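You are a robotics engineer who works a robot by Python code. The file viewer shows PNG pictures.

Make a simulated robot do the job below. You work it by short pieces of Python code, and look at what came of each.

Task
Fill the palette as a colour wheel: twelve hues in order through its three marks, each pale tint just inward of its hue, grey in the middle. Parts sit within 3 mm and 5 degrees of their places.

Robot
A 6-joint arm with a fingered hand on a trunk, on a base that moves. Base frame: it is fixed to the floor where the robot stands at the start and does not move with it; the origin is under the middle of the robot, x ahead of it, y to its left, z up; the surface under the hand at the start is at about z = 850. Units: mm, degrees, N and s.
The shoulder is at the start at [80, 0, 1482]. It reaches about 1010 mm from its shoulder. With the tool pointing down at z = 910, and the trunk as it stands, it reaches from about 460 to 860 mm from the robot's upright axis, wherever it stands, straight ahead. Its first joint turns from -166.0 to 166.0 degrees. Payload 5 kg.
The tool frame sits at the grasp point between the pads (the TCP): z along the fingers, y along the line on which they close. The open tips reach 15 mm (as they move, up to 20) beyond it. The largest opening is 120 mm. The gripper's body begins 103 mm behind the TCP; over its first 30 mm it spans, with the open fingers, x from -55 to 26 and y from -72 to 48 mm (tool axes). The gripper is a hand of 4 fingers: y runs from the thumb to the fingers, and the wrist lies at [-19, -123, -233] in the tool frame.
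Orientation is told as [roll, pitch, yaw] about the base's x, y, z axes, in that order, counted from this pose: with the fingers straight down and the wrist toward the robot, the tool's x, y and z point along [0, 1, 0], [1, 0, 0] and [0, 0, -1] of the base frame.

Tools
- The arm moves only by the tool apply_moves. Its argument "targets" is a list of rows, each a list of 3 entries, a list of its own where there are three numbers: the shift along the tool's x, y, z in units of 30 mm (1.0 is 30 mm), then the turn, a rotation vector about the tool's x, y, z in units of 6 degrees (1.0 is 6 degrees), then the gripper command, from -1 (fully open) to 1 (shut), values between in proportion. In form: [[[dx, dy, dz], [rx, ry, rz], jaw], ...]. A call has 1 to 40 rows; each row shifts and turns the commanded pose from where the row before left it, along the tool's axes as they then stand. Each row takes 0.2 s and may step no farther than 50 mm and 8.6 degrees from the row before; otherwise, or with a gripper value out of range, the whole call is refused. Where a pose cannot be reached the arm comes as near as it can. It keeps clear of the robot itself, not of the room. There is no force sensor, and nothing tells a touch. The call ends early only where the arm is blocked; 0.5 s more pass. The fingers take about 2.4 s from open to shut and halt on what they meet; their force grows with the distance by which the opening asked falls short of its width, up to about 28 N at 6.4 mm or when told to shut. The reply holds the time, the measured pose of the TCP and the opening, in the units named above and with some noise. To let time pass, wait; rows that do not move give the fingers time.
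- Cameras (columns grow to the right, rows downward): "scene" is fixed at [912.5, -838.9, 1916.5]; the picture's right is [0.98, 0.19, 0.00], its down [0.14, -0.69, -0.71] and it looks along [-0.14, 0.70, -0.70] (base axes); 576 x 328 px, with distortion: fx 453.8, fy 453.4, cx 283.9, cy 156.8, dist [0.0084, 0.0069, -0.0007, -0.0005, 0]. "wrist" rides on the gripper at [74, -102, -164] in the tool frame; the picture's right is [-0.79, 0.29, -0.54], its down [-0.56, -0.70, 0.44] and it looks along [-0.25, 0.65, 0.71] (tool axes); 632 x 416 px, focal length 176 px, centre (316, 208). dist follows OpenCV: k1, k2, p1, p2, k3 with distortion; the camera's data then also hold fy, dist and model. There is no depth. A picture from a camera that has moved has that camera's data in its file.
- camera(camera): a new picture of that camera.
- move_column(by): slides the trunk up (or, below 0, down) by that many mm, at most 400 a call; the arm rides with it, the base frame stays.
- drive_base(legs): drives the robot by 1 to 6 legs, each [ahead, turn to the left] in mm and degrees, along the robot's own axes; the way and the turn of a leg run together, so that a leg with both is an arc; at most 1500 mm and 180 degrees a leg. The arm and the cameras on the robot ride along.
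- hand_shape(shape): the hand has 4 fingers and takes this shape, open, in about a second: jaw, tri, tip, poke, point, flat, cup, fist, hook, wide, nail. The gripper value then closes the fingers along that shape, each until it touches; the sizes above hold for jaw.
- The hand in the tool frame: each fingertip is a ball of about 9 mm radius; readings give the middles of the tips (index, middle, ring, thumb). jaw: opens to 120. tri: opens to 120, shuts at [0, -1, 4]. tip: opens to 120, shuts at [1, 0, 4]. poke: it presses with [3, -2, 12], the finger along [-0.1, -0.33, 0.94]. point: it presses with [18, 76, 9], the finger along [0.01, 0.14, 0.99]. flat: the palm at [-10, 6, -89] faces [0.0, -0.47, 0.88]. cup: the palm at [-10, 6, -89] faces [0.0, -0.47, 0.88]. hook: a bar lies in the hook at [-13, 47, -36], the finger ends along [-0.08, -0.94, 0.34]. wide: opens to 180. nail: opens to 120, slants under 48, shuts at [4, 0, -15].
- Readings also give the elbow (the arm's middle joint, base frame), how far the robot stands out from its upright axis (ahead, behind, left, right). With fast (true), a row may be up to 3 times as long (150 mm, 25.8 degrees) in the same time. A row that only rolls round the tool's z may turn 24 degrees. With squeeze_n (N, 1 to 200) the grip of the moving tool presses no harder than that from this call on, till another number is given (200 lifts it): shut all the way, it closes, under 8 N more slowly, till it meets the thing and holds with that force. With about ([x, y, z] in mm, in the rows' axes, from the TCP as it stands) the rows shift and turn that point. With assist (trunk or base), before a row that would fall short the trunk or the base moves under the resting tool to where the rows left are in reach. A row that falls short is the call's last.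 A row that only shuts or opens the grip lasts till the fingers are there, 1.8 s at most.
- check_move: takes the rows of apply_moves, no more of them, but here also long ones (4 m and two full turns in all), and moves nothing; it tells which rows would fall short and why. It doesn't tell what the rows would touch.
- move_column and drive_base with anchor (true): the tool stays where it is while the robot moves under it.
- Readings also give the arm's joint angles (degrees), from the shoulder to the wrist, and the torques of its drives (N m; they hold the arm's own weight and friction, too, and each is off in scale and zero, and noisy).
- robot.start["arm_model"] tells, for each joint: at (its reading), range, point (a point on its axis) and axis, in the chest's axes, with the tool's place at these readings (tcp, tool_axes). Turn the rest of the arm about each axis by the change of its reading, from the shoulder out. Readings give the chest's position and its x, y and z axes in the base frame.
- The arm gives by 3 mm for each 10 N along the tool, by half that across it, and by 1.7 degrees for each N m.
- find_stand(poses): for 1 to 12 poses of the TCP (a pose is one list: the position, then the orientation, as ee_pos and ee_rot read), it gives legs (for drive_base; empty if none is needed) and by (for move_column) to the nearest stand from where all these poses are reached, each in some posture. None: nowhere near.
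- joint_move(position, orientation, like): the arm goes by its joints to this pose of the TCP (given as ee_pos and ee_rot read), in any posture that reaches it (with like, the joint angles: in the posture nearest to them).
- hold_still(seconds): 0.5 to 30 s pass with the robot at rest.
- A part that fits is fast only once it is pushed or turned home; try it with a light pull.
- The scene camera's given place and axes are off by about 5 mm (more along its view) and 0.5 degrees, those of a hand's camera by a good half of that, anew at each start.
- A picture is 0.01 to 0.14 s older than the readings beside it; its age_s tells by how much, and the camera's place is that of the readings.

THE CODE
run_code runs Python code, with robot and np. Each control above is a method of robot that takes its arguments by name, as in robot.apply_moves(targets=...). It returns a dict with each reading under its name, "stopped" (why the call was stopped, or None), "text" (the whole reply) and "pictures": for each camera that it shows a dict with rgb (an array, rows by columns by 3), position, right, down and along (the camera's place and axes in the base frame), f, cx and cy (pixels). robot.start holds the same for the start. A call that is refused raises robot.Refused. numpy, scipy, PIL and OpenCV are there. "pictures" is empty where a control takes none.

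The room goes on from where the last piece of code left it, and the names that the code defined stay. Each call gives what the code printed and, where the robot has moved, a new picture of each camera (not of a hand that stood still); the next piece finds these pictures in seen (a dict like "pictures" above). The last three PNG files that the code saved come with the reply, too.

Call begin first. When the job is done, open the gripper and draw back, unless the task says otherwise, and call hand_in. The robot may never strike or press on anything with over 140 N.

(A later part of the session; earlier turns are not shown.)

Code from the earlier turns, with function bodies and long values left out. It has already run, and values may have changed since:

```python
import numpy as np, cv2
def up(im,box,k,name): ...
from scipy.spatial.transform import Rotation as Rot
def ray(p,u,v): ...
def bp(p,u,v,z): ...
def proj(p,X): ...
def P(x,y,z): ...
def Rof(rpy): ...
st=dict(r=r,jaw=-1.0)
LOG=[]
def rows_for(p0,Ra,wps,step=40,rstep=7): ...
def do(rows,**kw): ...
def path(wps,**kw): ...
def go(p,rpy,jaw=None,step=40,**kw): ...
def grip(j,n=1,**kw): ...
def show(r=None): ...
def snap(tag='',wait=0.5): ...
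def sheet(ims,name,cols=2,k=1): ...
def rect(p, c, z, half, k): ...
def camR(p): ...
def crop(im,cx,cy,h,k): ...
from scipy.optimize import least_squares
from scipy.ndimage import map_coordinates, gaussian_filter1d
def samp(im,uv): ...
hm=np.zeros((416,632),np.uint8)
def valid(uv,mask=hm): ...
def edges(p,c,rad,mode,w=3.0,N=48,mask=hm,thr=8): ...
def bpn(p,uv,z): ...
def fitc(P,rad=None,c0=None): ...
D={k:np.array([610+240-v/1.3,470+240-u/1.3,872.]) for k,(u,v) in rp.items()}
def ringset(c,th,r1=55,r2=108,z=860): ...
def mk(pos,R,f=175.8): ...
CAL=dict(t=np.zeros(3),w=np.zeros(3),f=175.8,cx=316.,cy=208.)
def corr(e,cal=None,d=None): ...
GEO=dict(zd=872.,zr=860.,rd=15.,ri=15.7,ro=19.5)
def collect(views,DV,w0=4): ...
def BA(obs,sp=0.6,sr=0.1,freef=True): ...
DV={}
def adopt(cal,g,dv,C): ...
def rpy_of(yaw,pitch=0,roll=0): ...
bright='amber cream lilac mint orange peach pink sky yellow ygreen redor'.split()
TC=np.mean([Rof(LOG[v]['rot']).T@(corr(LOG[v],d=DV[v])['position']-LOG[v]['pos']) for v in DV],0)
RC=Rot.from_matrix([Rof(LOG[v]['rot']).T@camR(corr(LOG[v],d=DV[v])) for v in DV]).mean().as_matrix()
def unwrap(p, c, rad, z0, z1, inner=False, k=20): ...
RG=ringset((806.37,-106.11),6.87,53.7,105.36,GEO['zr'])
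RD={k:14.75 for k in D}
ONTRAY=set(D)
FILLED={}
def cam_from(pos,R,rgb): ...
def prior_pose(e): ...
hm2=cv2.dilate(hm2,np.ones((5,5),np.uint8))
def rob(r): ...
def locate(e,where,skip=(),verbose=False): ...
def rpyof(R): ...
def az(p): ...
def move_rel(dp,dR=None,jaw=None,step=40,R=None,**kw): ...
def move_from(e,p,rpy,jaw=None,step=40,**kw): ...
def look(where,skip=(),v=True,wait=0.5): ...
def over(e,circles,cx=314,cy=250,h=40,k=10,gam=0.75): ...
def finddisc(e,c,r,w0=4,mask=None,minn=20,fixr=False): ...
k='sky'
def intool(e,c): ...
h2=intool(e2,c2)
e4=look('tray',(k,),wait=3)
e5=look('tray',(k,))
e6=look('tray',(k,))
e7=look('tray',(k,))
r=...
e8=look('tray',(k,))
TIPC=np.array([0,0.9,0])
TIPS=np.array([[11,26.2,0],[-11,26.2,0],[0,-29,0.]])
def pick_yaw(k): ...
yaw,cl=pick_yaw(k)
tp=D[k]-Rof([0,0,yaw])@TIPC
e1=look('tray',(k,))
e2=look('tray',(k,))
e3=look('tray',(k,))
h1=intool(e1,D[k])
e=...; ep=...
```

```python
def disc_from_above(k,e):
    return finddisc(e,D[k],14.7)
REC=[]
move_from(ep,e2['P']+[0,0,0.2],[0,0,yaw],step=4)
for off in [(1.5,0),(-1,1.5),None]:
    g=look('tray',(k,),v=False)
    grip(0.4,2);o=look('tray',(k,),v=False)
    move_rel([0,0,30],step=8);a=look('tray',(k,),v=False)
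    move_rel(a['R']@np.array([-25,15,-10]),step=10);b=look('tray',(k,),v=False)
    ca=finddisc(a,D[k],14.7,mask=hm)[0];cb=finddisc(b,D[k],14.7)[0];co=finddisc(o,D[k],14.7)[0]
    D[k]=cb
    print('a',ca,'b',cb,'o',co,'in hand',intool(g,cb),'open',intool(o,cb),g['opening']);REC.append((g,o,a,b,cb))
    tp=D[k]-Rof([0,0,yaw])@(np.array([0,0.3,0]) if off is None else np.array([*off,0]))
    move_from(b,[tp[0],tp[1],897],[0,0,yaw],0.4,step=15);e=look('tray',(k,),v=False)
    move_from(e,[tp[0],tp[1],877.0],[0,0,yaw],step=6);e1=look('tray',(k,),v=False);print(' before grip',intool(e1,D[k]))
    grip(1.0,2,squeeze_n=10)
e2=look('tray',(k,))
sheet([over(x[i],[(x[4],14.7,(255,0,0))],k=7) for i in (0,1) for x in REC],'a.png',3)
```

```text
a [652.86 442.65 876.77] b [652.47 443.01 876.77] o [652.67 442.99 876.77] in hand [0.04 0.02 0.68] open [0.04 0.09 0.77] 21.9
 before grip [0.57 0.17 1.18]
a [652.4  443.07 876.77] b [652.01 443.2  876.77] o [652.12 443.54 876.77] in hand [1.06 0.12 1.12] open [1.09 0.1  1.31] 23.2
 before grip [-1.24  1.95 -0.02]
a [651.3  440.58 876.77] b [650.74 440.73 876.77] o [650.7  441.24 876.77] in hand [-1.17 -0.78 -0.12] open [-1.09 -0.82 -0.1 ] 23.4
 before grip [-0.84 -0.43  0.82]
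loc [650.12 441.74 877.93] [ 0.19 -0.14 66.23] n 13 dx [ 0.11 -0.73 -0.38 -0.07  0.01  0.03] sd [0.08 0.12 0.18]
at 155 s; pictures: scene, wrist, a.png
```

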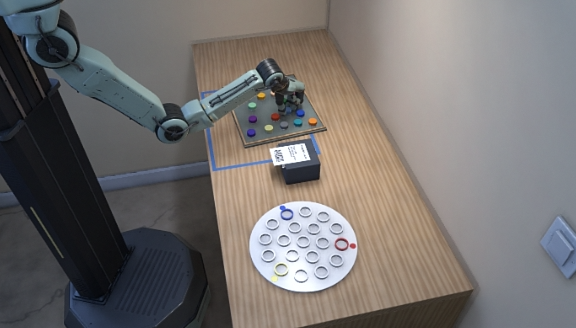

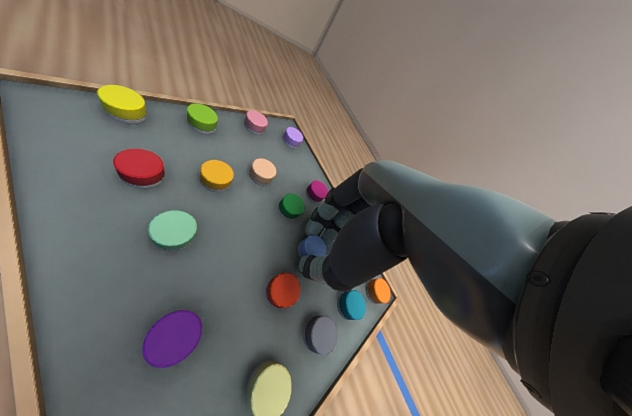

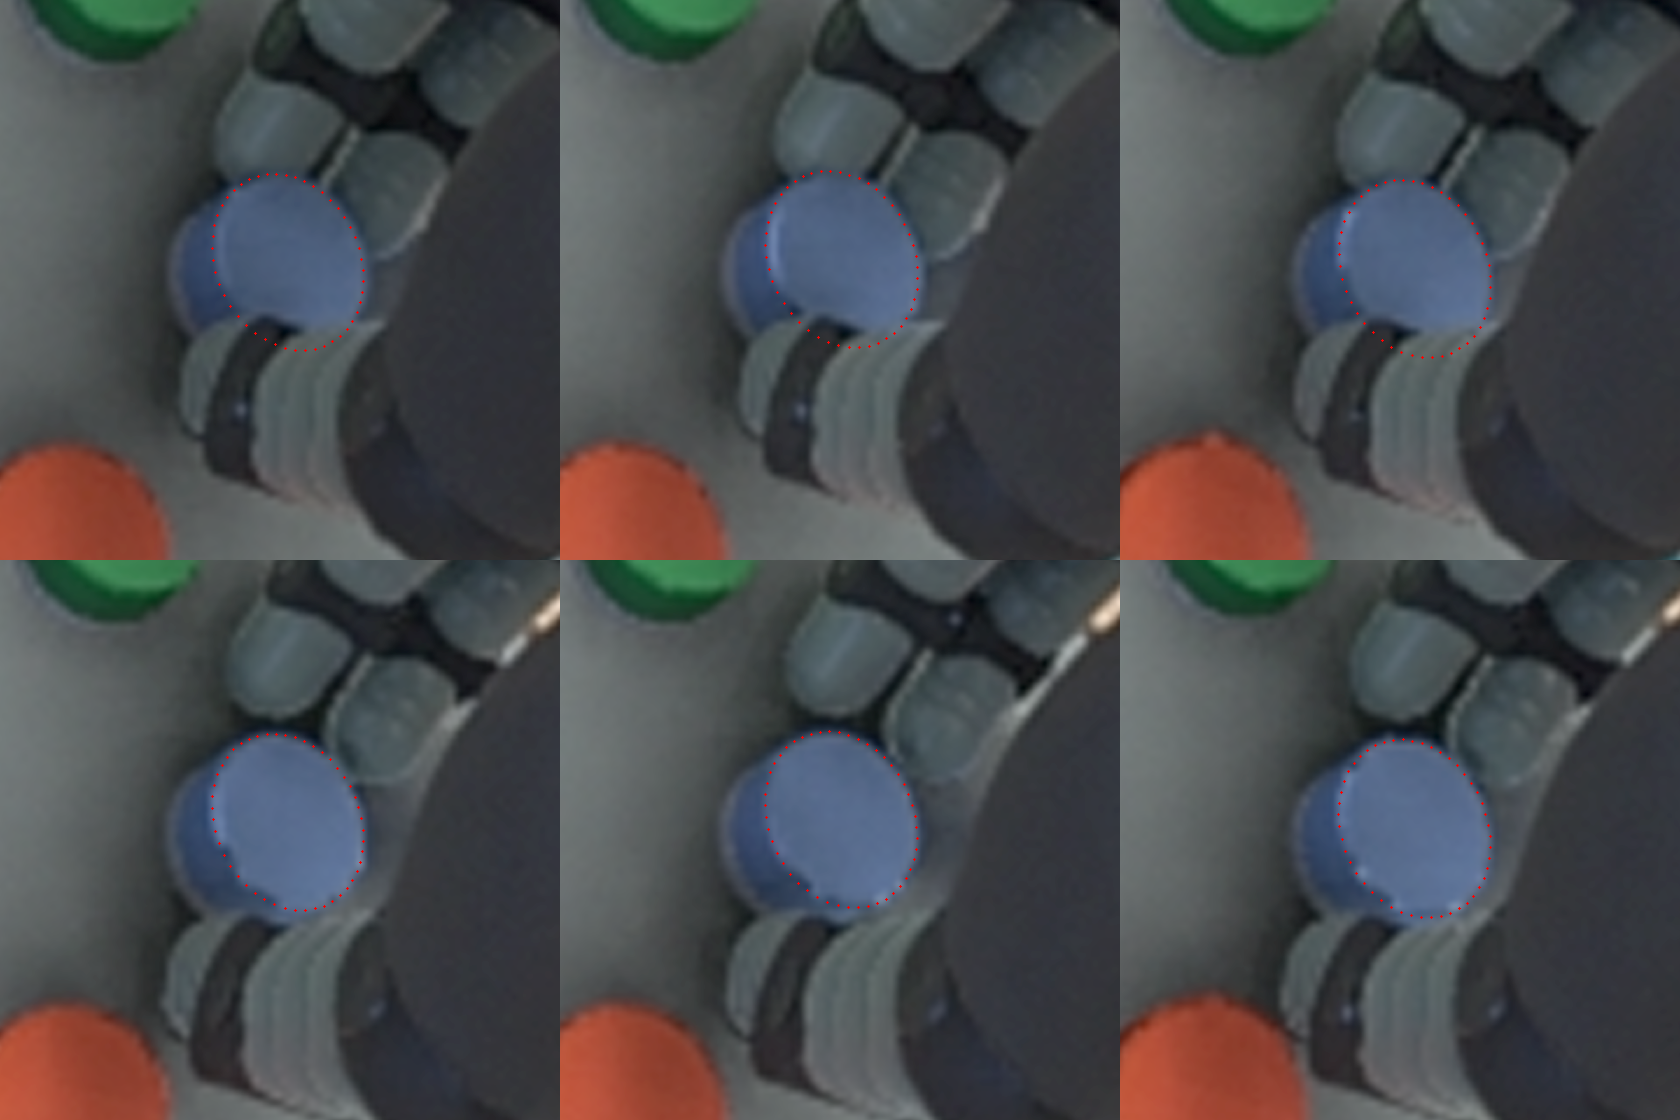

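```python
from scipy.ndimage import gaussian_filter
def tool2px(h):
    c=RC.T@(np.atleast_2d(h)-TC).T
    return np.c_[CAL['cx']+CAL['f']*c[0]/c[2],CAL['cy']+CAL['f']*c[1]/c[2]]
def px2tool(uv,z):
    d=RC@np.array([(uv[0]-CAL['cx'])/CAL['f'],(uv[1]-CAL['cy'])/CAL['f'],1]);return TC+d*(z-TC[2])/d[2]
def ycc(rgb):
    return cv2.cvtColor(rgb.astype(np.float32)/255,cv2.COLOR_RGB2YCrCb)*255
def silh(h,dil=3,H=15.5):
    a=np.linspace(0,2*np.pi,60);P=np.vstack([np.c_[h[0]+14.7*np.cos(a),h[1]+14.7*np.sin(a),h[2]+dz+0*a] for dz in (0,H)])
    m=np.zeros((416,632),np.uint8);cv2.fillConvexPoly(m,cv2.convexHull(np.round(tool2px(P)*16).astype(np.int32)),1,shift=4)
    return cv2.dilate(m,cv2.getStructuringElement(cv2.MORPH_ELLIPSE,(2*dil+1,2*dil+1)))>0
VV,UU=np.mgrid[:416,:632]
def match(eref,href,enew,wc=1.0,wl=1.0):
    A=ycc(eref['pic']['rgb']);B=ycc(enew['pic']['rgb'])
    m=silh(href,2);thumb=(VV>251.5)&(UU>301)|(VV>255)
    mc=m&~thumb;ml=mc&(UU<312)&(VV>237.5)
    def feats(I,ch,s):
        return [gaussian_filter(I[...,ch],s,order=o) for o in ((0,1),(1,0))]
    terms=[]
    for chs,mm,s,w in (((0,),ml,0.8,wl),((1,2),mc,0.8,wc)):
        if w==0: continue
        fa=[f for ch in chs for f in feats(A,ch,s)];fb=[f for ch in chs for f in feats(B,ch,s)]
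        a=np.concatenate([f[mm] for f in fa]);terms.append((a,[f[215:285,280:350] for f in fb],VV[mm]-215,UU[mm]-280,w))
    def f(x):
        o=[]
        for a,fb,v,u,w in terms:
            b=np.concatenate([map_coordinates(g,[v+x[1],u+x[0]],order=3,mode='nearest') for g in fb])
            o.append(w*(b*np.linalg.norm(a)/np.linalg.norm(b)-a))
        return np.concatenate(o)
    best=min(((np.sum(f((a,b))**2),a,b) for a in (-2,-1,0,1,2) for b in (-2,-1,0,1,2)))
    s=least_squares(f,np.array(best[1:],float)+.01,loss='soft_l1',f_scale=1.0,diff_step=None)
    q=np.sqrt(np.mean(s.fun**2))/np.sqrt(np.mean(np.concatenate([t[0]*t[4] for t in terms])**2))
    return px2tool(tool2px(href)[0]+s.x,href[2]),q
for i,(g,o,a,b,cb) in enumerate(REC):
    for j,(g2,o2,a2,b2,cb2) in enumerate(REC):
        ht=intool(g2,cb2);hr=intool(o,cb);s=''
        for wc,wl in ((1,1),(1,0),(0,1),(2,1)):
            h,q=match(o,hr,g2,wc,wl);h=px2tool(tool2px(h)[0],ht[2]);s+=' %s q%.2f'%((h-ht)[:2],q)
        print(i,j,s)
```

```text
0 0  [-0.26  0.53] q0.38 [-0.32  0.38] q0.27 [-0.24  0.62] q0.41 [-0.28  0.47] q0.33
0 1  [-0.26  0.21] q0.33 [-0.39  0.19] q0.28 [-0.22  0.24] q0.34 [-0.29  0.22] q0.31
0 2  [0.54 0.54] q0.47 [0.5 0.2] q0.29 [0.59 0.81] q0.50 [0.53 0.42] q0.40
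1 0  [-0.18  0.42] q0.34 [-0.34  0.3 ] q0.25 [-0.1  0.6] q0.39 [-0.24  0.36] q0.30
1 1  [-0.22  0.14] q0.49 [-0.42  0.1 ] q0.34 [-0.14  0.21] q0.56 [-0.28  0.15] q0.42
1 2  [0.61 0.33] q0.52 [0.44 0.06] q0.32 [0.68 0.6 ] q0.61 [0.57 0.21] q0.43
2 0  [-0.66  0.08] q0.37 [-0.75 -0.01] q0.25 [-0.63  0.15] q0.41 [-0.68  0.04] q0.32
2 1  [-0.63 -0.19] q0.38 [-0.83 -0.2 ] q0.28 [-0.59 -0.15] q0.41 [-0.67 -0.18] q0.34
2 2  [0.17 0.21] q0.27 [ 0.05 -0.17] q0.24 [0.19 0.34] q0.27 [0.15 0.08] q0.27
at 155 s; pictures: none, as the robot has not moved
```

```python
cs=[]
for v in range(6):
    q=corr(LOG[v],d=DV[v]);c=np.array([806.37,-106.11,860.3])
    uv=edges(q,c,146,'out',w=4,N=240,thr=15);x,res=fitc(bpn(q,uv,c[2]),None,c);print(x,res,len(uv));cs.append(x)
PAL=dict(c=np.array([806.37,-106.11,860.3]),r=float(np.median(np.array(cs)[:,2])),w=0.5)
H,q=match(e1,intool(e1,D[k]),e2);print('in hand',H,q)
TARGET=dict(red='o0',redor='o1',orange='o2',amber='o3',yellow='o4',ygreen='o5',green='o6',teal='o7',blue='o8',indigo='o9',violet='o10',magenta='o11',pink='i0',peach='i2',cream='i4',mint='i6',sky='i8',lilac='i10',grey='c')
def place_yaw(t):
    c=RG[t];best=None
    for y in np.arange(az(c)-20,az(c)+30,1.):
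        cl=8
        for p in (c+TIPS@Rof([0,0,y]).T)[:,:2]:
            for j in RG:
                if j!=t: cl=min(cl,np.linalg.norm(p-RG[j][:2])-(14.7+9.5 if j in FILLED else 14.7+6))
        sc=cl-0.05*abs(y-az(c)-3)
        if best is None or sc>best[0]: best=(sc,y,cl)
    return best[1],best[2]
t=TARGET[k];py,cl=place_yaw(t);print(t,RG[t],py,cl)
ONTRAY.discard(k)
def carry(e,t,py,z=897):
    P=e['P'];y0=rpyof(e['R'])[2];j=st['jaw'];c=RG[t]
    wps=[([P[0],P[1],895],[0,0,y0],j,9),([P[0],P[1],975],[0,0,y0],j,25),([690,170,985],[0,0,(y0+py)/2*0.6+7],j,35),([c[0],c[1],975],[0,0,py],j,35),([c[0],c[1],z+15],[0,0,py],j,25),([c[0],c[1],z],[0,0,py],j,8)]
    rows=rows_for(e['P'],e['R'],wps,rstep=6)
    for i in range(0,len(rows),40): do(rows[i:i+40])
carry(e2,t,py,905);ea=look('pal',(t,));show()
def dcirc(e,H,col=(255,0,0)): return (e['P']+e['R']@H,14.7,col)
def rcirc(t): return [(RG[t],GEO['ri'],(0,160,0)),(RG[t],GEO['ro'],(0,160,0))]
print(match(e2,H,ea,1,0))
sheet([over(e2,[dcirc(e2,H)]),over(ea,[dcirc(ea,H)]+rcirc(t))],'a.png',2)
```

```text
[ 806.14 -106.05  148.51] 0.11334920273415605 217
[ 805.97 -106.09  148.37] 0.07387078338084052 138
[ 806.2  -106.01  148.27] 0.0846492138104793 113
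[ 806.15 -105.96  148.4 ] 0.11463508090544394 128
[ 806.15 -106.06  148.34] 0.06750167466776702 163
[ 806.06 -105.96  148.62] 0.10176927726006113 176
in hand [-0.59 -0.2   0.82] 0.28534666
i8 [774.15 -63.15 867.88] 4.718614231380727 8
loc [774.04 -63.25 903.73] [-0.05 -0.3   4.75] n 14 dx [-0.19 -0.08  0.39  0.02 -0.05 -0.04] sd [0.08 0.08 0.12]
161.0 [774.2, -63.0, 903.5] [0.0, -0.2, 4.8] open 22.0 tips [11.3, 19.2, 5.3] [-0.4, -23.0, 2.7] J [10.8, 20.3, 0.0, 100.5, 9.3, -84.6, -13.5]
(array([-1.16, -0.22,  0.82]), np.float32(0.2312057))
at 161 s; pictures: scene, wrist, a.png
```

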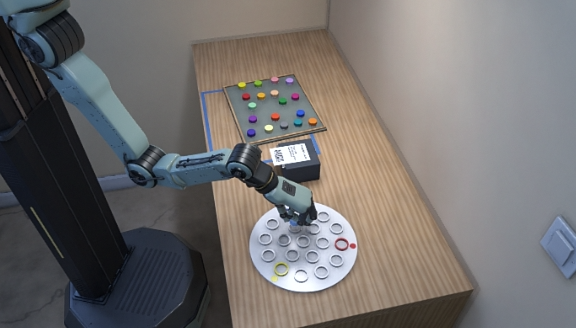

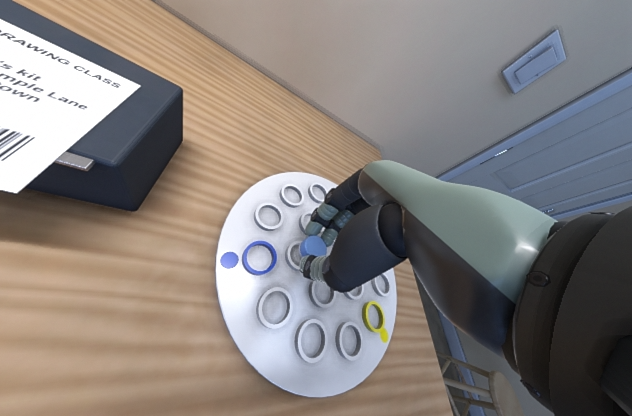

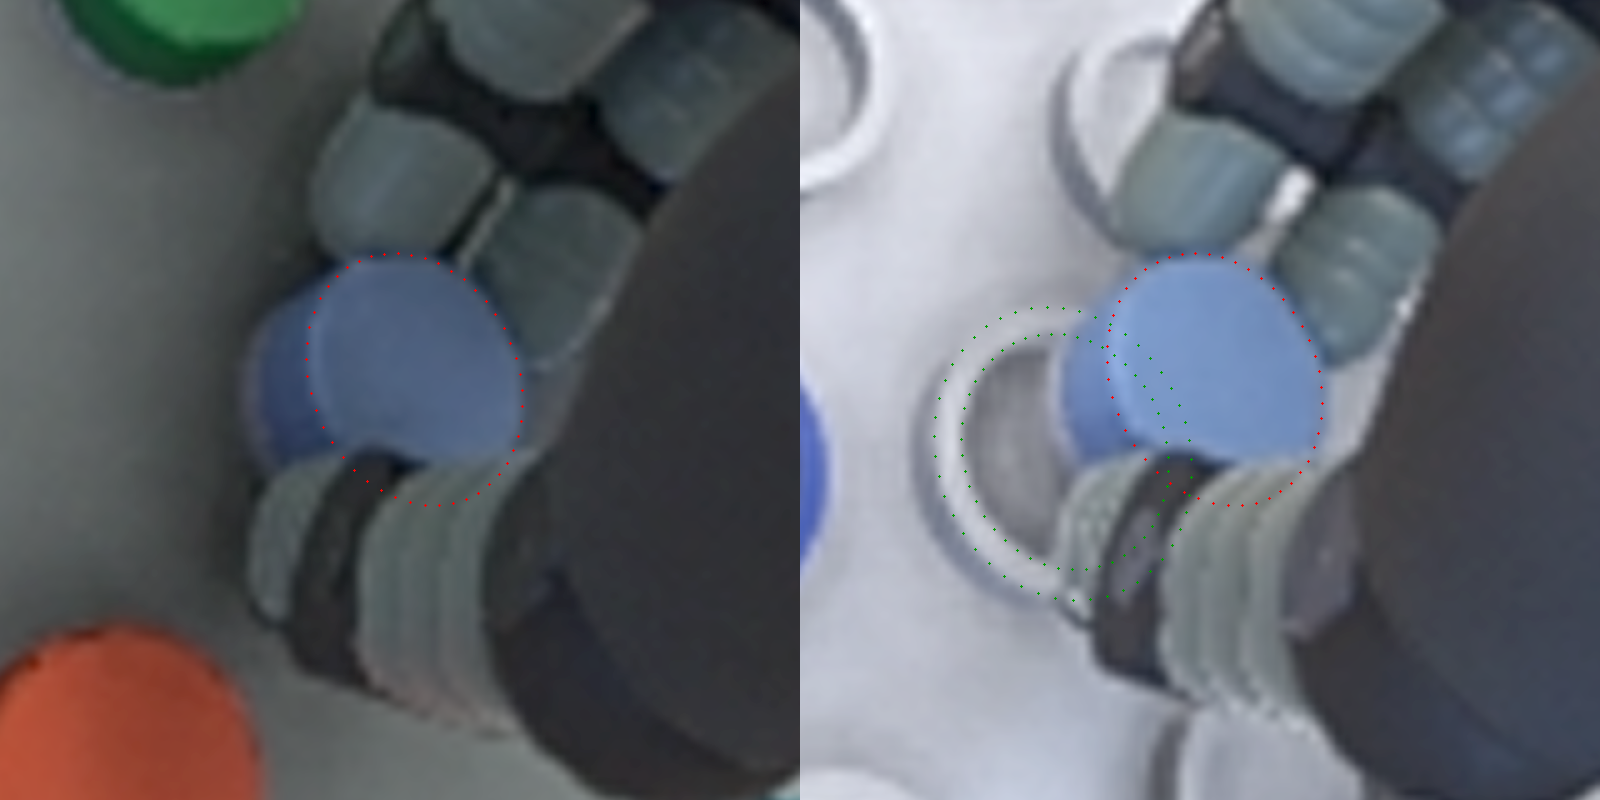

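```python
PAL['c'][:2]=[806.15,-106.03]
HD=15.6
class Servo:
    # tracks the commanded place of the held disc's top; each landing has its own small scatter
    def __init__(s,t,H,py): s.t=t;s.H=np.array(H);s.py=py;s.cum=np.zeros(3);s.offs=[];s.e=None
    def see(s,use=True):
        s.e=look('pal',(s.t,),v=False);s.d=s.e['P']+s.e['R']@s.H
        if use: s.offs.append(s.d-s.cum)
        return s.d-RG[s.t]-[0,0,HD]
    def est(s): return s.cum+np.mean(s.offs[-4:],0)
    def to(s,rel,step=3,level=False,jaw=None):
        d=RG[s.t]+[0,0,HD]+rel-s.est()
        if level:
            move_from(s.e,s.e['P']+d,[0,0,s.py],jaw,step=step);s.offs=[]
        else: move_rel(d,R=s.e['R'],step=step,jaw=jaw)
        s.cum=s.cum+d
sv=Servo(t,H,py);print(sv.see())
sv.to([0,0,6],step=6,level=True);print(sv.see(),rpyof(sv.e['R']))
sv.to([0,0,3.5]);print(sv.see())
sv.to([0,0,1.5]);print(sv.see());eh=sv.e
sv.to([0,0,-2.5],step=1.5);print(sv.see(False),sv.est()-RG[t]-[0,0,HD]);ei=sv.e;show()
print(match(eh,H,ei,1,0),match(eh,H,ei,1,1))
sheet([over(x,[dcirc(x,H)]+rcirc(t)) for x in (eh,ei)],'a.png',2)
```

```text
[-0.28 -0.68 19.45]
[ 0.25 -0.94  5.86] [-0.11  0.16  4.74]
[0.23 0.08 3.71]
[ 0.28 -0.03  2.52]
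[-0.09 -0.15 -2.68] [ 0.   0.  -2.5]
166.6 [775.4, -61.4, 881.0] [-0.1, 0.2, 4.8] open 22.0 tips [11.3, 19.2, 5.3] [-0.4, -23.0, 2.7] J [10.7, 19.4, 0.0, 98.0, 9.1, -81.8, -13.9]
(array([-0.71, -0.07,  0.82]), np.float32(0.13798767)) (array([-0.71,  0.09,  0.82]), np.float32(1.1105548))
at 167 s; pictures: scene, wrist, a.png
```

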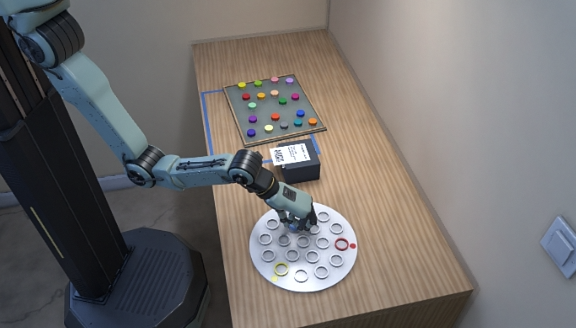

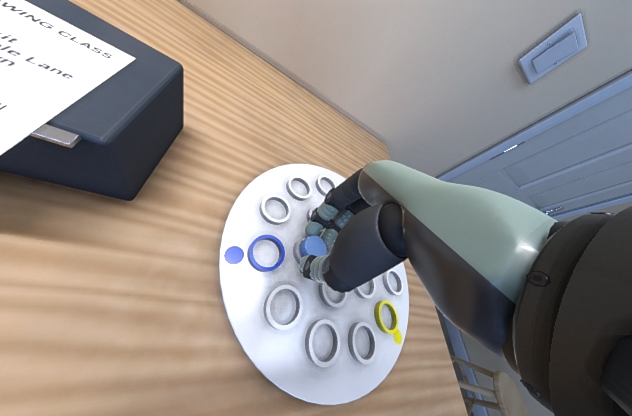

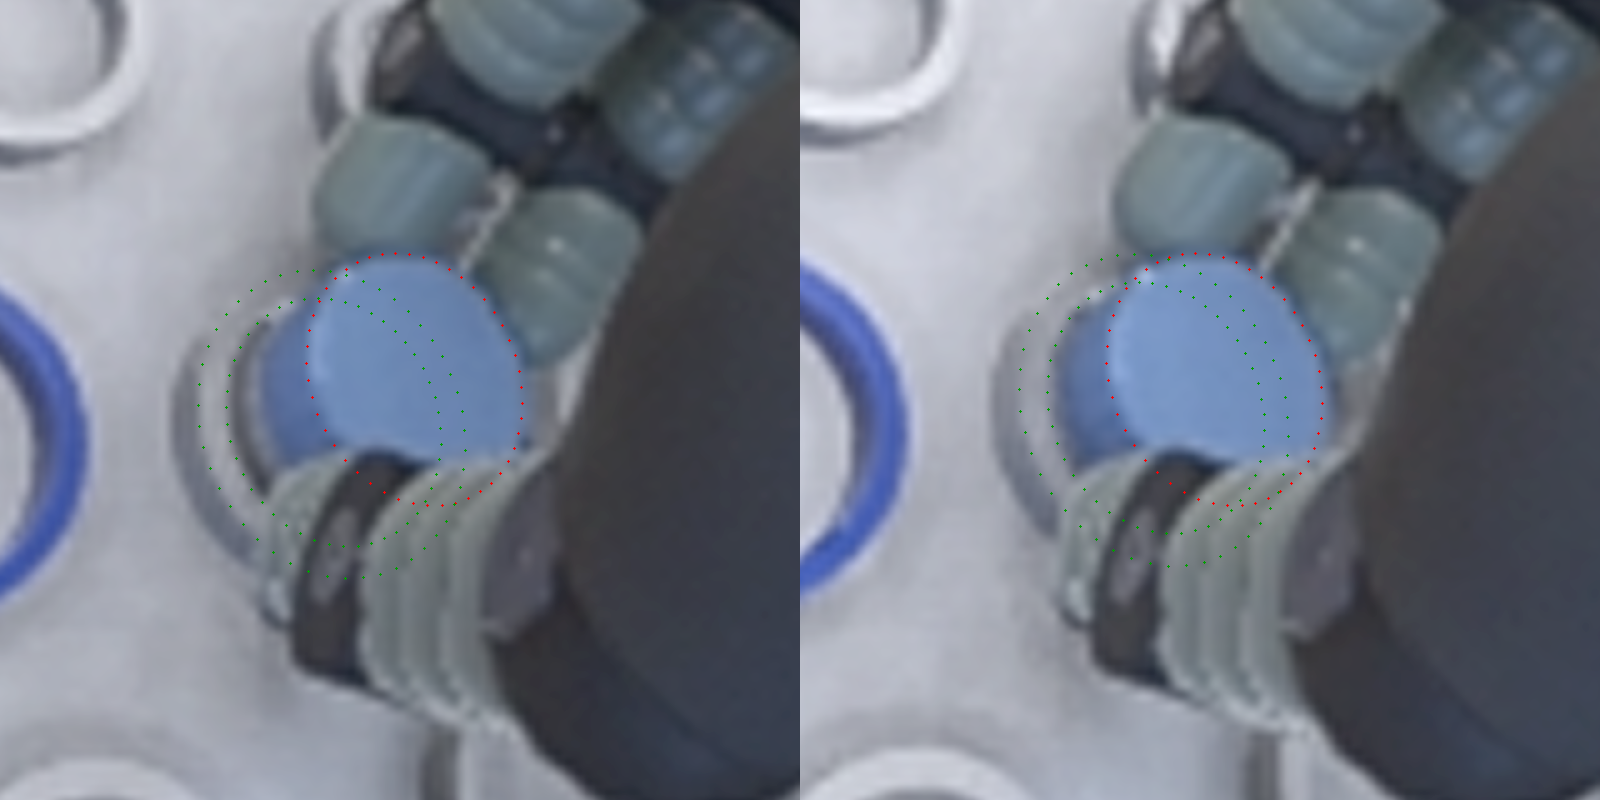

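```python
sv.to([0,0,-4.2],step=1.5);print(sv.see(False));ej=sv.e;print(match(eh,H,ej,1,0))
grip(0.4,2);eo=look('pal',(t,));show()
move_rel([0,0,30],step=8);ek=look('pal',(t,))
move_rel([45,-45,5],step=20);el=look('pal',(t,))
ZS=GEO['zr']-7.5+HD
for x in (ek,el): 
    c,r_,n=finddisc(x,[*RG[t][:2],ZS],14.7,mask=hm);print(c-RG[t],r_,n)
uv=proj(el['cam'],RG[t])[0]
sheet([over(eo,[([*RG[t][:2],ZS],14.7,(255,0,0))]+rcirc(t),k=8),over(ek,[([*RG[t][:2],ZS],14.7,(255,0,0))]+rcirc(t),k=8),over(el,[([*RG[t][:2],ZS],14.7,(255,0,0))]+rcirc(t),int(uv[0]),int(uv[1]),k=8)],'a.png',3)
```

```text
[-0.65  0.38 -3.63]
(array([-0.95, -0.12,  0.82]), np.float32(0.16022633))
loc [773.27 -62.38 880.66] [-0.1   0.16  4.75] n 14 dx [-0.6   0.39 -0.27  0.01 -0.02 -0.06] sd [0.08 0.08 0.11]
169.9 [773.5, -62.8, 880.7] [-0.1, 0.2, 4.8] open 37.2 tips [10.8, 26.5, 4.7] [0.1, -28.3, 4.0] J [10.7, 19.3, 0.0, 98.1, 9.1, -81.6, -13.9]
loc [772.58 -62.32 910.17] [-0.11  0.21  4.76] n 13 dx [-0.04 -0.68 -0.19  0.01 -0.04 -0.04] sd [0.09 0.09 0.12]
loc [ 818.21 -107.45  916.17] [-0.16  0.16  4.76] n 21 dx [-0.03 -0.83 -0.25 -0.02 -0.05 -0.06] sd [0.08 0.08 0.11]
[ 0.29 -0.47  8.1 ] 14.655356525171202 35
[-0.34  0.04  8.1 ] 14.456031109670652 48
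at 173 s; pictures: scene, wrist, a.png
```

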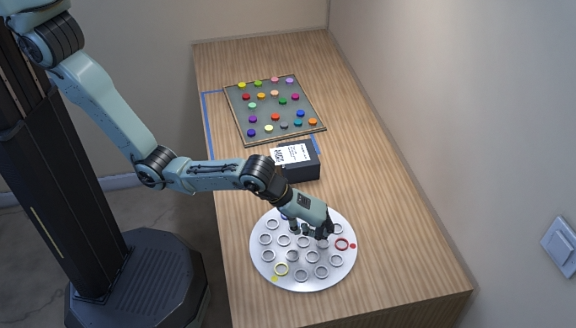

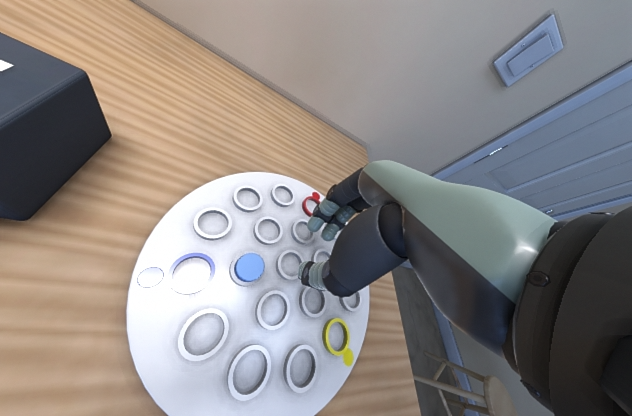

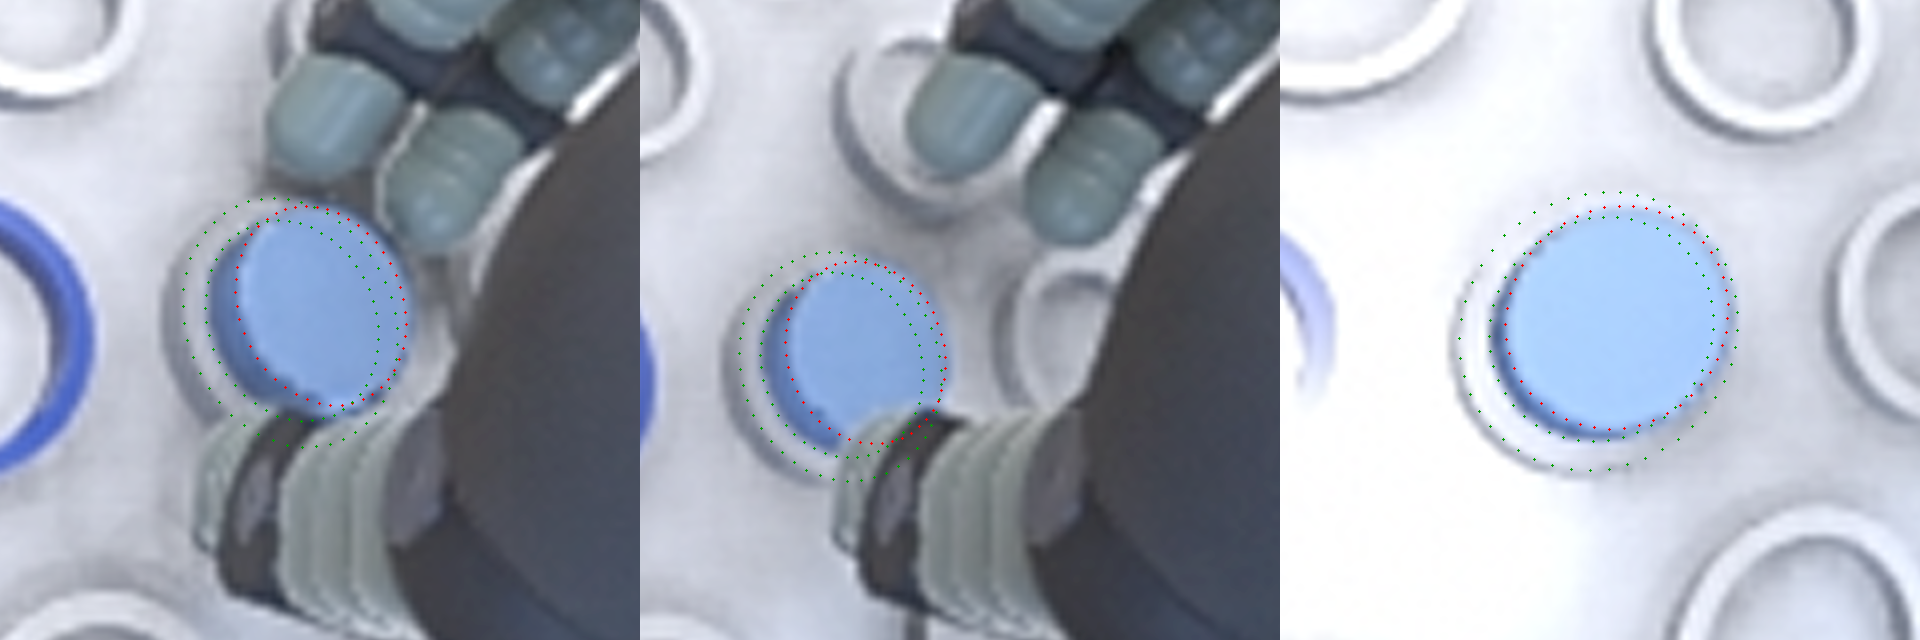

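```python
FILLED[t]=dict(k='sky')
def line_edges(p,A,B,nrm,w=2.5,step=8,mask=None,thr=12):
    # bright rim top (outside, along +nrm) against the darker inside
    L=np.linalg.norm(B-A);ts=np.arange(12,L-12,step)/L;s=np.arange(-w-1,w+1.01,.1)
    P=A[None,None]+ts[:,None,None]*(B-A)[None,None]+s[None,:,None]*nrm[None,None]
    front=((P[:,0]-p['position'])@p['along'])>40
    if front.sum()<3: return np.zeros((0,2))
    P=P[front];uv=proj(p,P.reshape(-1,3)).reshape(len(P),len(s),2)
    ok=valid(uv,hm2 if mask is None else mask).all(1)
    g=gaussian_filter1d(samp(p['rgb'],uv)[...,0],3,axis=1,order=1)*10;out=[]
    for i in np.where(ok)[0]:
        mm=g[i,10:-10];j=int(np.argmax(mm))
        if 0<j<len(mm)-1 and mm[j]>thr: out.append(uv[i,j+10])
    return np.array(out).reshape(-1,2)
zt=865.8
cor=np.array([[627,682,zt],[788,391,zt],[546,257,zt],[386,549,zt]],float)
LINES=[]
for i in range(4):
    A,B=cor[i],cor[(i+1)%4];d=(B-A)/np.linalg.norm(B-A);n=np.array([-d[1],d[0],0])
    if n@(A-cor.mean(0))<0: n=-n
    for w in (4,2):
        ob=[(q,line_edges(q,A,B,n,w=w)) for q in [corr(LOG[v],d=DV[v]) for v in range(6,23)]]
        ob=[o for o in ob if len(o[1])>3]
        def f(x):
            o=[]
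            for q,uv in ob:
                P=bpn(q,uv,x[2]);u=(P-A)@d/np.linalg.norm(B-A);o.append((P-A)@n-x[0]*(1-u)-x[1]*u)
            return np.concatenate(o)
        s=least_squares(f,[0,0,A[2]],loss='soft_l1',f_scale=.3)
        A=A+n*s.x[0];B=B+n*s.x[1];A[2]=B[2]=s.x[2];d=(B-A)/np.linalg.norm(B-A);n2=np.array([-d[1],d[0],0]);n=n2*np.sign(n2@n)
    print(A,B,n,np.median(abs(s.fun)),len(s.fun));LINES.append((A,B,n))
def locate(e,where,skip=(),verbose=False):
    p0,Rr=prior_pose(e);x=np.zeros(6);rgb=e['pic']['rgb']
    cam=lambda x:cam_from(p0+x[:3],Rot.from_rotvec(np.radians(x[3:])).as_matrix()@Rr,rgb)
    for w in (2.5,1.5):
        q=cam(x);ob=[];ol=[]
        if where=='tray':
            for k in ONTRAY:
                if k in skip: continue
                uv=edges(q,D[k],RD[k],'disc',w=w,mask=hm2)
                if len(uv)>=30: ob.append((D[k],RD[k],uv,1. if k in bright else .35,k))
            for A,B,n in LINES:
                uv=line_edges(q,A,B,n,w=w)
                if len(uv)>3: ol.append((A,n,uv))
        else:
            for k in RG:
                if k in skip or k in('o0','o4','o8'): continue
                uo=edges(q,RG[k],GEO['ro'],'out',w=min(w,2),mask=hm2)
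                if k in FILLED:
                    if len(uo):
                        dd=bpn(q,uo,RG[k][2])[:,:2]-RG[k][:2];cd=q['position'][:2]-RG[k][:2]
                        uo=uo[dd@cd/np.linalg.norm(cd)>0]
                    if len(uo)>=10: ob.append((RG[k],GEO['ro'],uo,1.,k))
                    continue
                uv=edges(q,RG[k],GEO['ri'],'in',w=w,mask=hm2)
                if len(uv)>=20: ob.append((RG[k],GEO['ri'],uv,1.,k))
                if len(uo)>=20: ob.append((RG[k],GEO['ro'],uo,1.,k))
            uv=edges(q,PAL['c'],PAL['r'],'out',w=w,N=240,mask=hm2,thr=15)
            if len(uv)>=20: ob.append((PAL['c'],PAL['r'],uv,PAL['w'],'pal'))
        def f(x):
            q=cam(x);o=[x/np.r_[[.4]*3,[.08]*3]]
            for c,r,uv,wt,k in ob:
                o.append(.35*wt*rob((np.linalg.norm(bpn(q,uv,c[2])[:,:2]-c[:2],axis=1)-r)/.3))
            for A,n,uv in ol: o.append(.35*.7*rob((bpn(q,uv,A[2])-A)@n/.3))
            return np.concatenate(o)
        s=least_squares(f,x);x=s.x
    e['P']=p0+x[:3];e['R']=Rot.from_rotvec(np.radians(x[3:])).as_matrix()@Rr;e['cam']=cam(x)
    e['sd']=np.sqrt(np.diag(np.linalg.inv(s.jac.T@s.jac)));e['n']=len(ob)+len(ol);e['dx']=x;e['res']=np.sqrt(np.mean(s.fun**2))
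    if verbose: print('loc',e['P'],rpyof(e['R']),'n',e['n'],'dx',x,'sd',e['sd'][:3],'res %.2f'%e['res'])
    return e
for x in (e1,e2,REC[2][0],REC[2][1]):
    y=dict(x);locate(y,'tray',verbose=True);print('  vs',y['P']-x['P']);sav=set(ONTRAY);ONTRAY.clear();locate(y,'tray',verbose=True);ONTRAY.update(sav);print('  rim only',y['P']-x['P'])
```

```text
[627.71 682.39 864.72] [791.11 392.72 864.72] [0.87 0.49 0.  ] 0.195419931561956 489
Traceback (most recent call last):
  File "code30", line 30, in <module>
    s=least_squares(f,[0,0,A[2]],loss='soft_l1',f_scale=.3)
  File "code30", line 29, in f
    return np.concatenate(o)
           ~~~~~~~~~~~~~~^^^
ValueError: need at least one array to concatenate
at 173 s; pictures: none, as the robot has not moved
```

```python
LINES=[]
cor=np.array([[627.7,682.4,865],[791,392.7,865],[547.5,258.5,865],[385,549,865]],float)
QS=[corr(LOG[v],d=DV[v]) for v in range(6,23)]
for i in range(4):
    A,B=cor[i].copy(),cor[(i+1)%4].copy();d=(B-A)/np.linalg.norm(B-A);n=np.array([-d[1],d[0],0])
    if n@(A-cor.mean(0))<0: n=-n
    for w in (4,2):
        ob=[(q,line_edges(q,A,B,n,w=w)) for q in QS]
        ob=[o for o in ob if len(o[1])>3]
        if not ob: print('none',i,w);break
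        def f(x):
            o=[[(x[2]-864.8)*.5]]
            for q,uv in ob:
                P=bpn(q,uv,x[2]);u=(P-A)@d/np.linalg.norm(B-A);o.append((P-A)@n-x[0]*(1-u)-x[1]*u)
            return np.concatenate(o)
        s=least_squares(f,[0,0,A[2]],loss='soft_l1',f_scale=.3,x_scale=1.0)
        A=A+n*s.x[0];B=B+n*s.x[1];A[2]=B[2]=s.x[2];d=(B-A)/np.linalg.norm(B-A);n2=np.array([-d[1],d[0],0]);n=n2*np.sign(n2@n)
        print(i,w,A,B,n,np.median(abs(s.fun)),len(s.fun))
    LINES.append((A,B,n))
ims=[]
for q in (QS[0],QS[12],QS[5],QS[16]):
    im=cv2.resize(q['rgb'][:,:400],None,fx=2,fy=2,interpolation=cv2.INTER_CUBIC)
    for A,B,n in LINES:
        for u,v in line_edges(q,A,B,n,w=2): cv2.circle(im,(int(2*u+1),int(2*v+1)),1,(255,0,0),-1)
    ims.append(im)
sheet(ims,'a.png',2)
```

```text
0 4 [627.7  682.4  864.73] [791.08 392.75 864.73] [0.87 0.49 0.  ] 0.18870111521018887 487
0 2 [627.68 682.39 864.74] [791.06 392.74 864.74] [0.87 0.49 0.  ] 0.19042382162287214 489
none 1 4
none 2 4
3 4 [385.88 547.4  865.14] [627.03 683.62 865.14] [-0.49  0.87  0.  ] 0.11562651965456183 310
3 2 [385.88 547.41 865.14] [627.03 683.61 865.14] [-0.49  0.87  0.  ] 0.1187465641707078 313
at 173 s; pictures: a.png
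```

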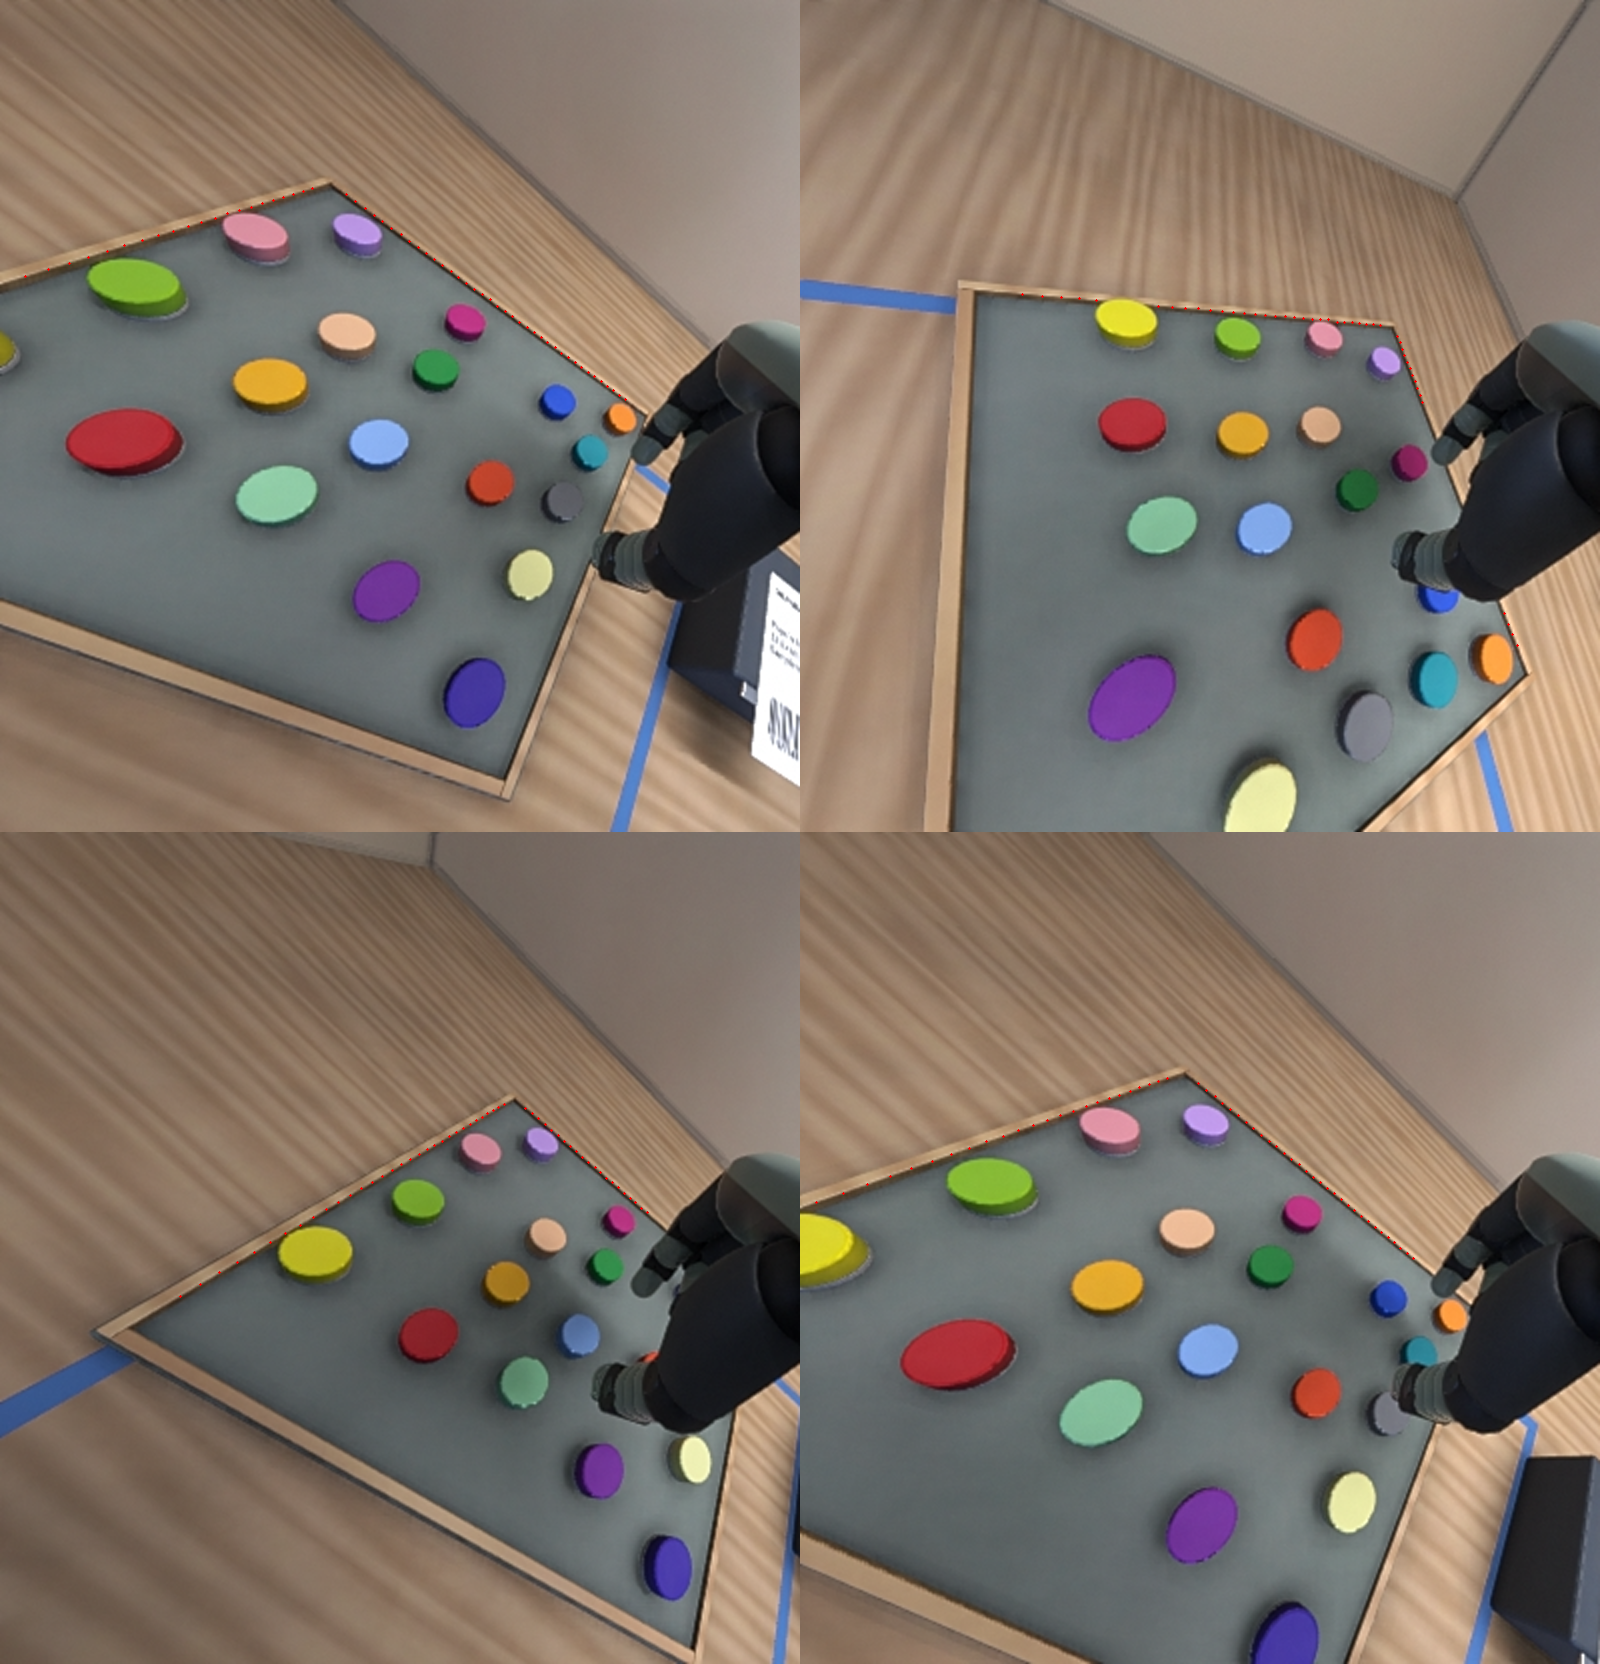

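```python
cor[2]=bp(QS[0],251,390,865);cor[1]=bp(QS[12],361,336.5,865);cor[3]=bp(QS[12],87,146.5,865);print(cor)
LINES=[]
for i in range(4):
    A,B=cor[i].copy(),cor[(i+1)%4].copy();d=(B-A)/np.linalg.norm(B-A);n=np.array([-d[1],d[0],0])
    if n@(A-cor.mean(0))<0: n=-n
    for w in (4,2):
        ob=[(q,line_edges(q,A,B,n,w=w)) for q in QS]
        ob=[o for o in ob if len(o[1])>3]
        if not ob: print('none',i,w);break
        def f(x):
            o=[[(x[2]-864.8)*.5]]
            for q,uv in ob:
                P=bpn(q,uv,x[2]);u=(P-A)@d/np.linalg.norm(B-A);o.append((P-A)@n-x[0]*(1-u)-x[1]*u)
            return np.concatenate(o)
        s=least_squares(f,[0,0,A[2]],loss='soft_l1',f_scale=.3,x_scale=1.0)
        A=A+n*s.x[0];B=B+n*s.x[1];A[2]=B[2]=s.x[2];d=(B-A)/np.linalg.norm(B-A);n2=np.array([-d[1],d[0],0]);n=n2*np.sign(n2@n)
    print(i,w,A,B,n,np.median(abs(s.fun)),len(s.fun))
    LINES.append((A,B,n))
def locate(e,where,skip=(),verbose=False):
    p0,Rr=prior_pose(e);x=np.zeros(6);rgb=e['pic']['rgb']
    cam=lambda x:cam_from(p0+x[:3],Rot.from_rotvec(np.radians(x[3:])).as_matrix()@Rr,rgb)
    for w in (2.5,1.5):
        q=cam(x);ob=[];ol=[]
        if where=='tray':
            for k in ONTRAY:
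                if k in skip: continue
                uv=edges(q,D[k],RD[k],'disc',w=w,mask=hm2)
                if len(uv)>=30: ob.append((D[k],RD[k],uv,1. if k in bright else .35,k))
            for A,B,n in LINES:
                uv=line_edges(q,A,B,n,w=w)
                if len(uv)>3: ol.append((A,n,uv))
        else:
            for k in RG:
                if k in skip or k in('o0','o4','o8'): continue
                uo=edges(q,RG[k],GEO['ro'],'out',w=min(w,2),mask=hm2)
                if k in FILLED:
                    if len(uo):
                        dd=bpn(q,uo,RG[k][2])[:,:2]-RG[k][:2];cd=q['position'][:2]-RG[k][:2]
                        uo=uo[dd@cd/np.linalg.norm(cd)>0]
                    if len(uo)>=10: ob.append((RG[k],GEO['ro'],uo,1.,k))
                    continue
                uv=edges(q,RG[k],GEO['ri'],'in',w=w,mask=hm2)
                if len(uv)>=20: ob.append((RG[k],GEO['ri'],uv,1.,k))
                if len(uo)>=20: ob.append((RG[k],GEO['ro'],uo,1.,k))
            uv=edges(q,PAL['c'],PAL['r'],'out',w=w,N=240,mask=hm2,thr=15)
            if len(uv)>=20: ob.append((PAL['c'],PAL['r'],uv,PAL['w'],'pal'))
        def f(x):
            q=cam(x);o=[x/np.r_[[.4]*3,[.08]*3]]
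            for c,r,uv,wt,k in ob:
                o.append(.35*wt*rob((np.linalg.norm(bpn(q,uv,c[2])[:,:2]-c[:2],axis=1)-r)/.3))
            for A,n,uv in ol: o.append(.35*.7*rob((bpn(q,uv,A[2])-A)@n/.3))
            return np.concatenate(o)
        s=least_squares(f,x);x=s.x
    e['P']=p0+x[:3];e['R']=Rot.from_rotvec(np.radians(x[3:])).as_matrix()@Rr;e['cam']=cam(x)
    e['sd']=np.sqrt(np.diag(np.linalg.inv(s.jac.T@s.jac)));e['n']=len(ob)+len(ol);e['dx']=x;e['res']=np.sqrt(np.mean(s.fun**2))
    if verbose: print('loc',e['P'],rpyof(e['R']),'n',e['n'],'dx',x,'sd',e['sd'][:3],'res %.2f'%e['res'])
    return e
for x in (e1,e2,REC[2][0],REC[2][1]):
    y=dict(x);locate(y,'tray',verbose=True);print('  vs',y['P']-x['P']);sav=set(ONTRAY);ONTRAY.clear();locate(y,'tray',verbose=True);ONTRAY.update(sav);print('  rim only',y['P']-x['P'])
```

```text
[[627.7  682.4  865.  ]
 [787.58 388.59 865.  ]
 [545.86 250.48 865.  ]
 [382.02 542.04 865.  ]]
0 2 [627.68 682.39 864.74] [792.07 391.04 864.74] [0.87 0.49 0.  ] 0.18787216240410587 490
1 2 [789.35 385.51 864.87] [546.73 248.94 864.87] [ 0.49 -0.87  0.  ] 0.12564668776020715 252
2 2 [545.9  250.5  865.28] [381.75 541.88 865.28] [-0.87 -0.49  0.  ] 0.07244599560072951 207
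3 2 [380.62 544.49 865.11] [627.02 683.59 865.11] [-0.49  0.87  0.  ] 0.14292554992806922 321
loc [650.15 441.44 877.62] [ 0.21 -0.14 66.23] n 18 dx [ 0.05 -0.72 -0.28 -0.07  0.03  0.03] sd [0.08 0.11 0.14] res 0.29
  vs [-0.01 -0.01  0.01]
loc [650.14 441.64 877.65] [ 0.16 -0.16 66.21] n 4 dx [ 0.05 -0.53 -0.25 -0.06 -0.03  0.01] sd [0.24 0.25 0.21] res 0.29
  rim only [-0.01  0.18  0.05]
loc [650.11 441.72 877.96] [ 0.19 -0.16 66.23] n 17 dx [ 0.11 -0.74 -0.35 -0.06  0.    0.03] sd [0.08 0.11 0.14] res 0.29
  vs [-0.01 -0.01  0.03]
loc [650.07 441.95 878.03] [ 0.15 -0.17 66.22] n 4 dx [ 0.06 -0.51 -0.28 -0.06 -0.04  0.02] sd [0.24 0.25 0.21] res 0.31
  rim only [-0.05  0.22  0.1 ]
loc [649.96 441.83 876.82] [-0.02  0.22 66.25] n 18 dx [-0.23 -0.57  0.9  -0.02  0.05  0.03] sd [0.08 0.11 0.14] res 0.29
  vs [-0.02 -0.08  0.17]
loc [650.05 441.98 876.61] [-0.04  0.18 66.23] n 4 dx [-0.15 -0.42  0.69 -0.    0.02  0.01] sd [0.26 0.28 0.22] res 0.36
  rim only [ 0.06  0.07 -0.05]
loc [650.06 441.84 876.82] [-0.03  0.22 66.25] n 17 dx [-0.24 -0.57  0.84 -0.04  0.04  0.04] sd [0.08 0.11 0.14] res 0.29
  vs [-0.02 -0.07  0.14]
loc [650.13 441.97 876.62] [-0.04  0.19 66.23] n 4 dx [-0.17 -0.43  0.64 -0.01  0.02  0.01] sd [0.26 0.28 0.22] res 0.35
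  rim only [ 0.05  0.06 -0.06]
at 173 s; pictures: none, as the robot has not moved
```

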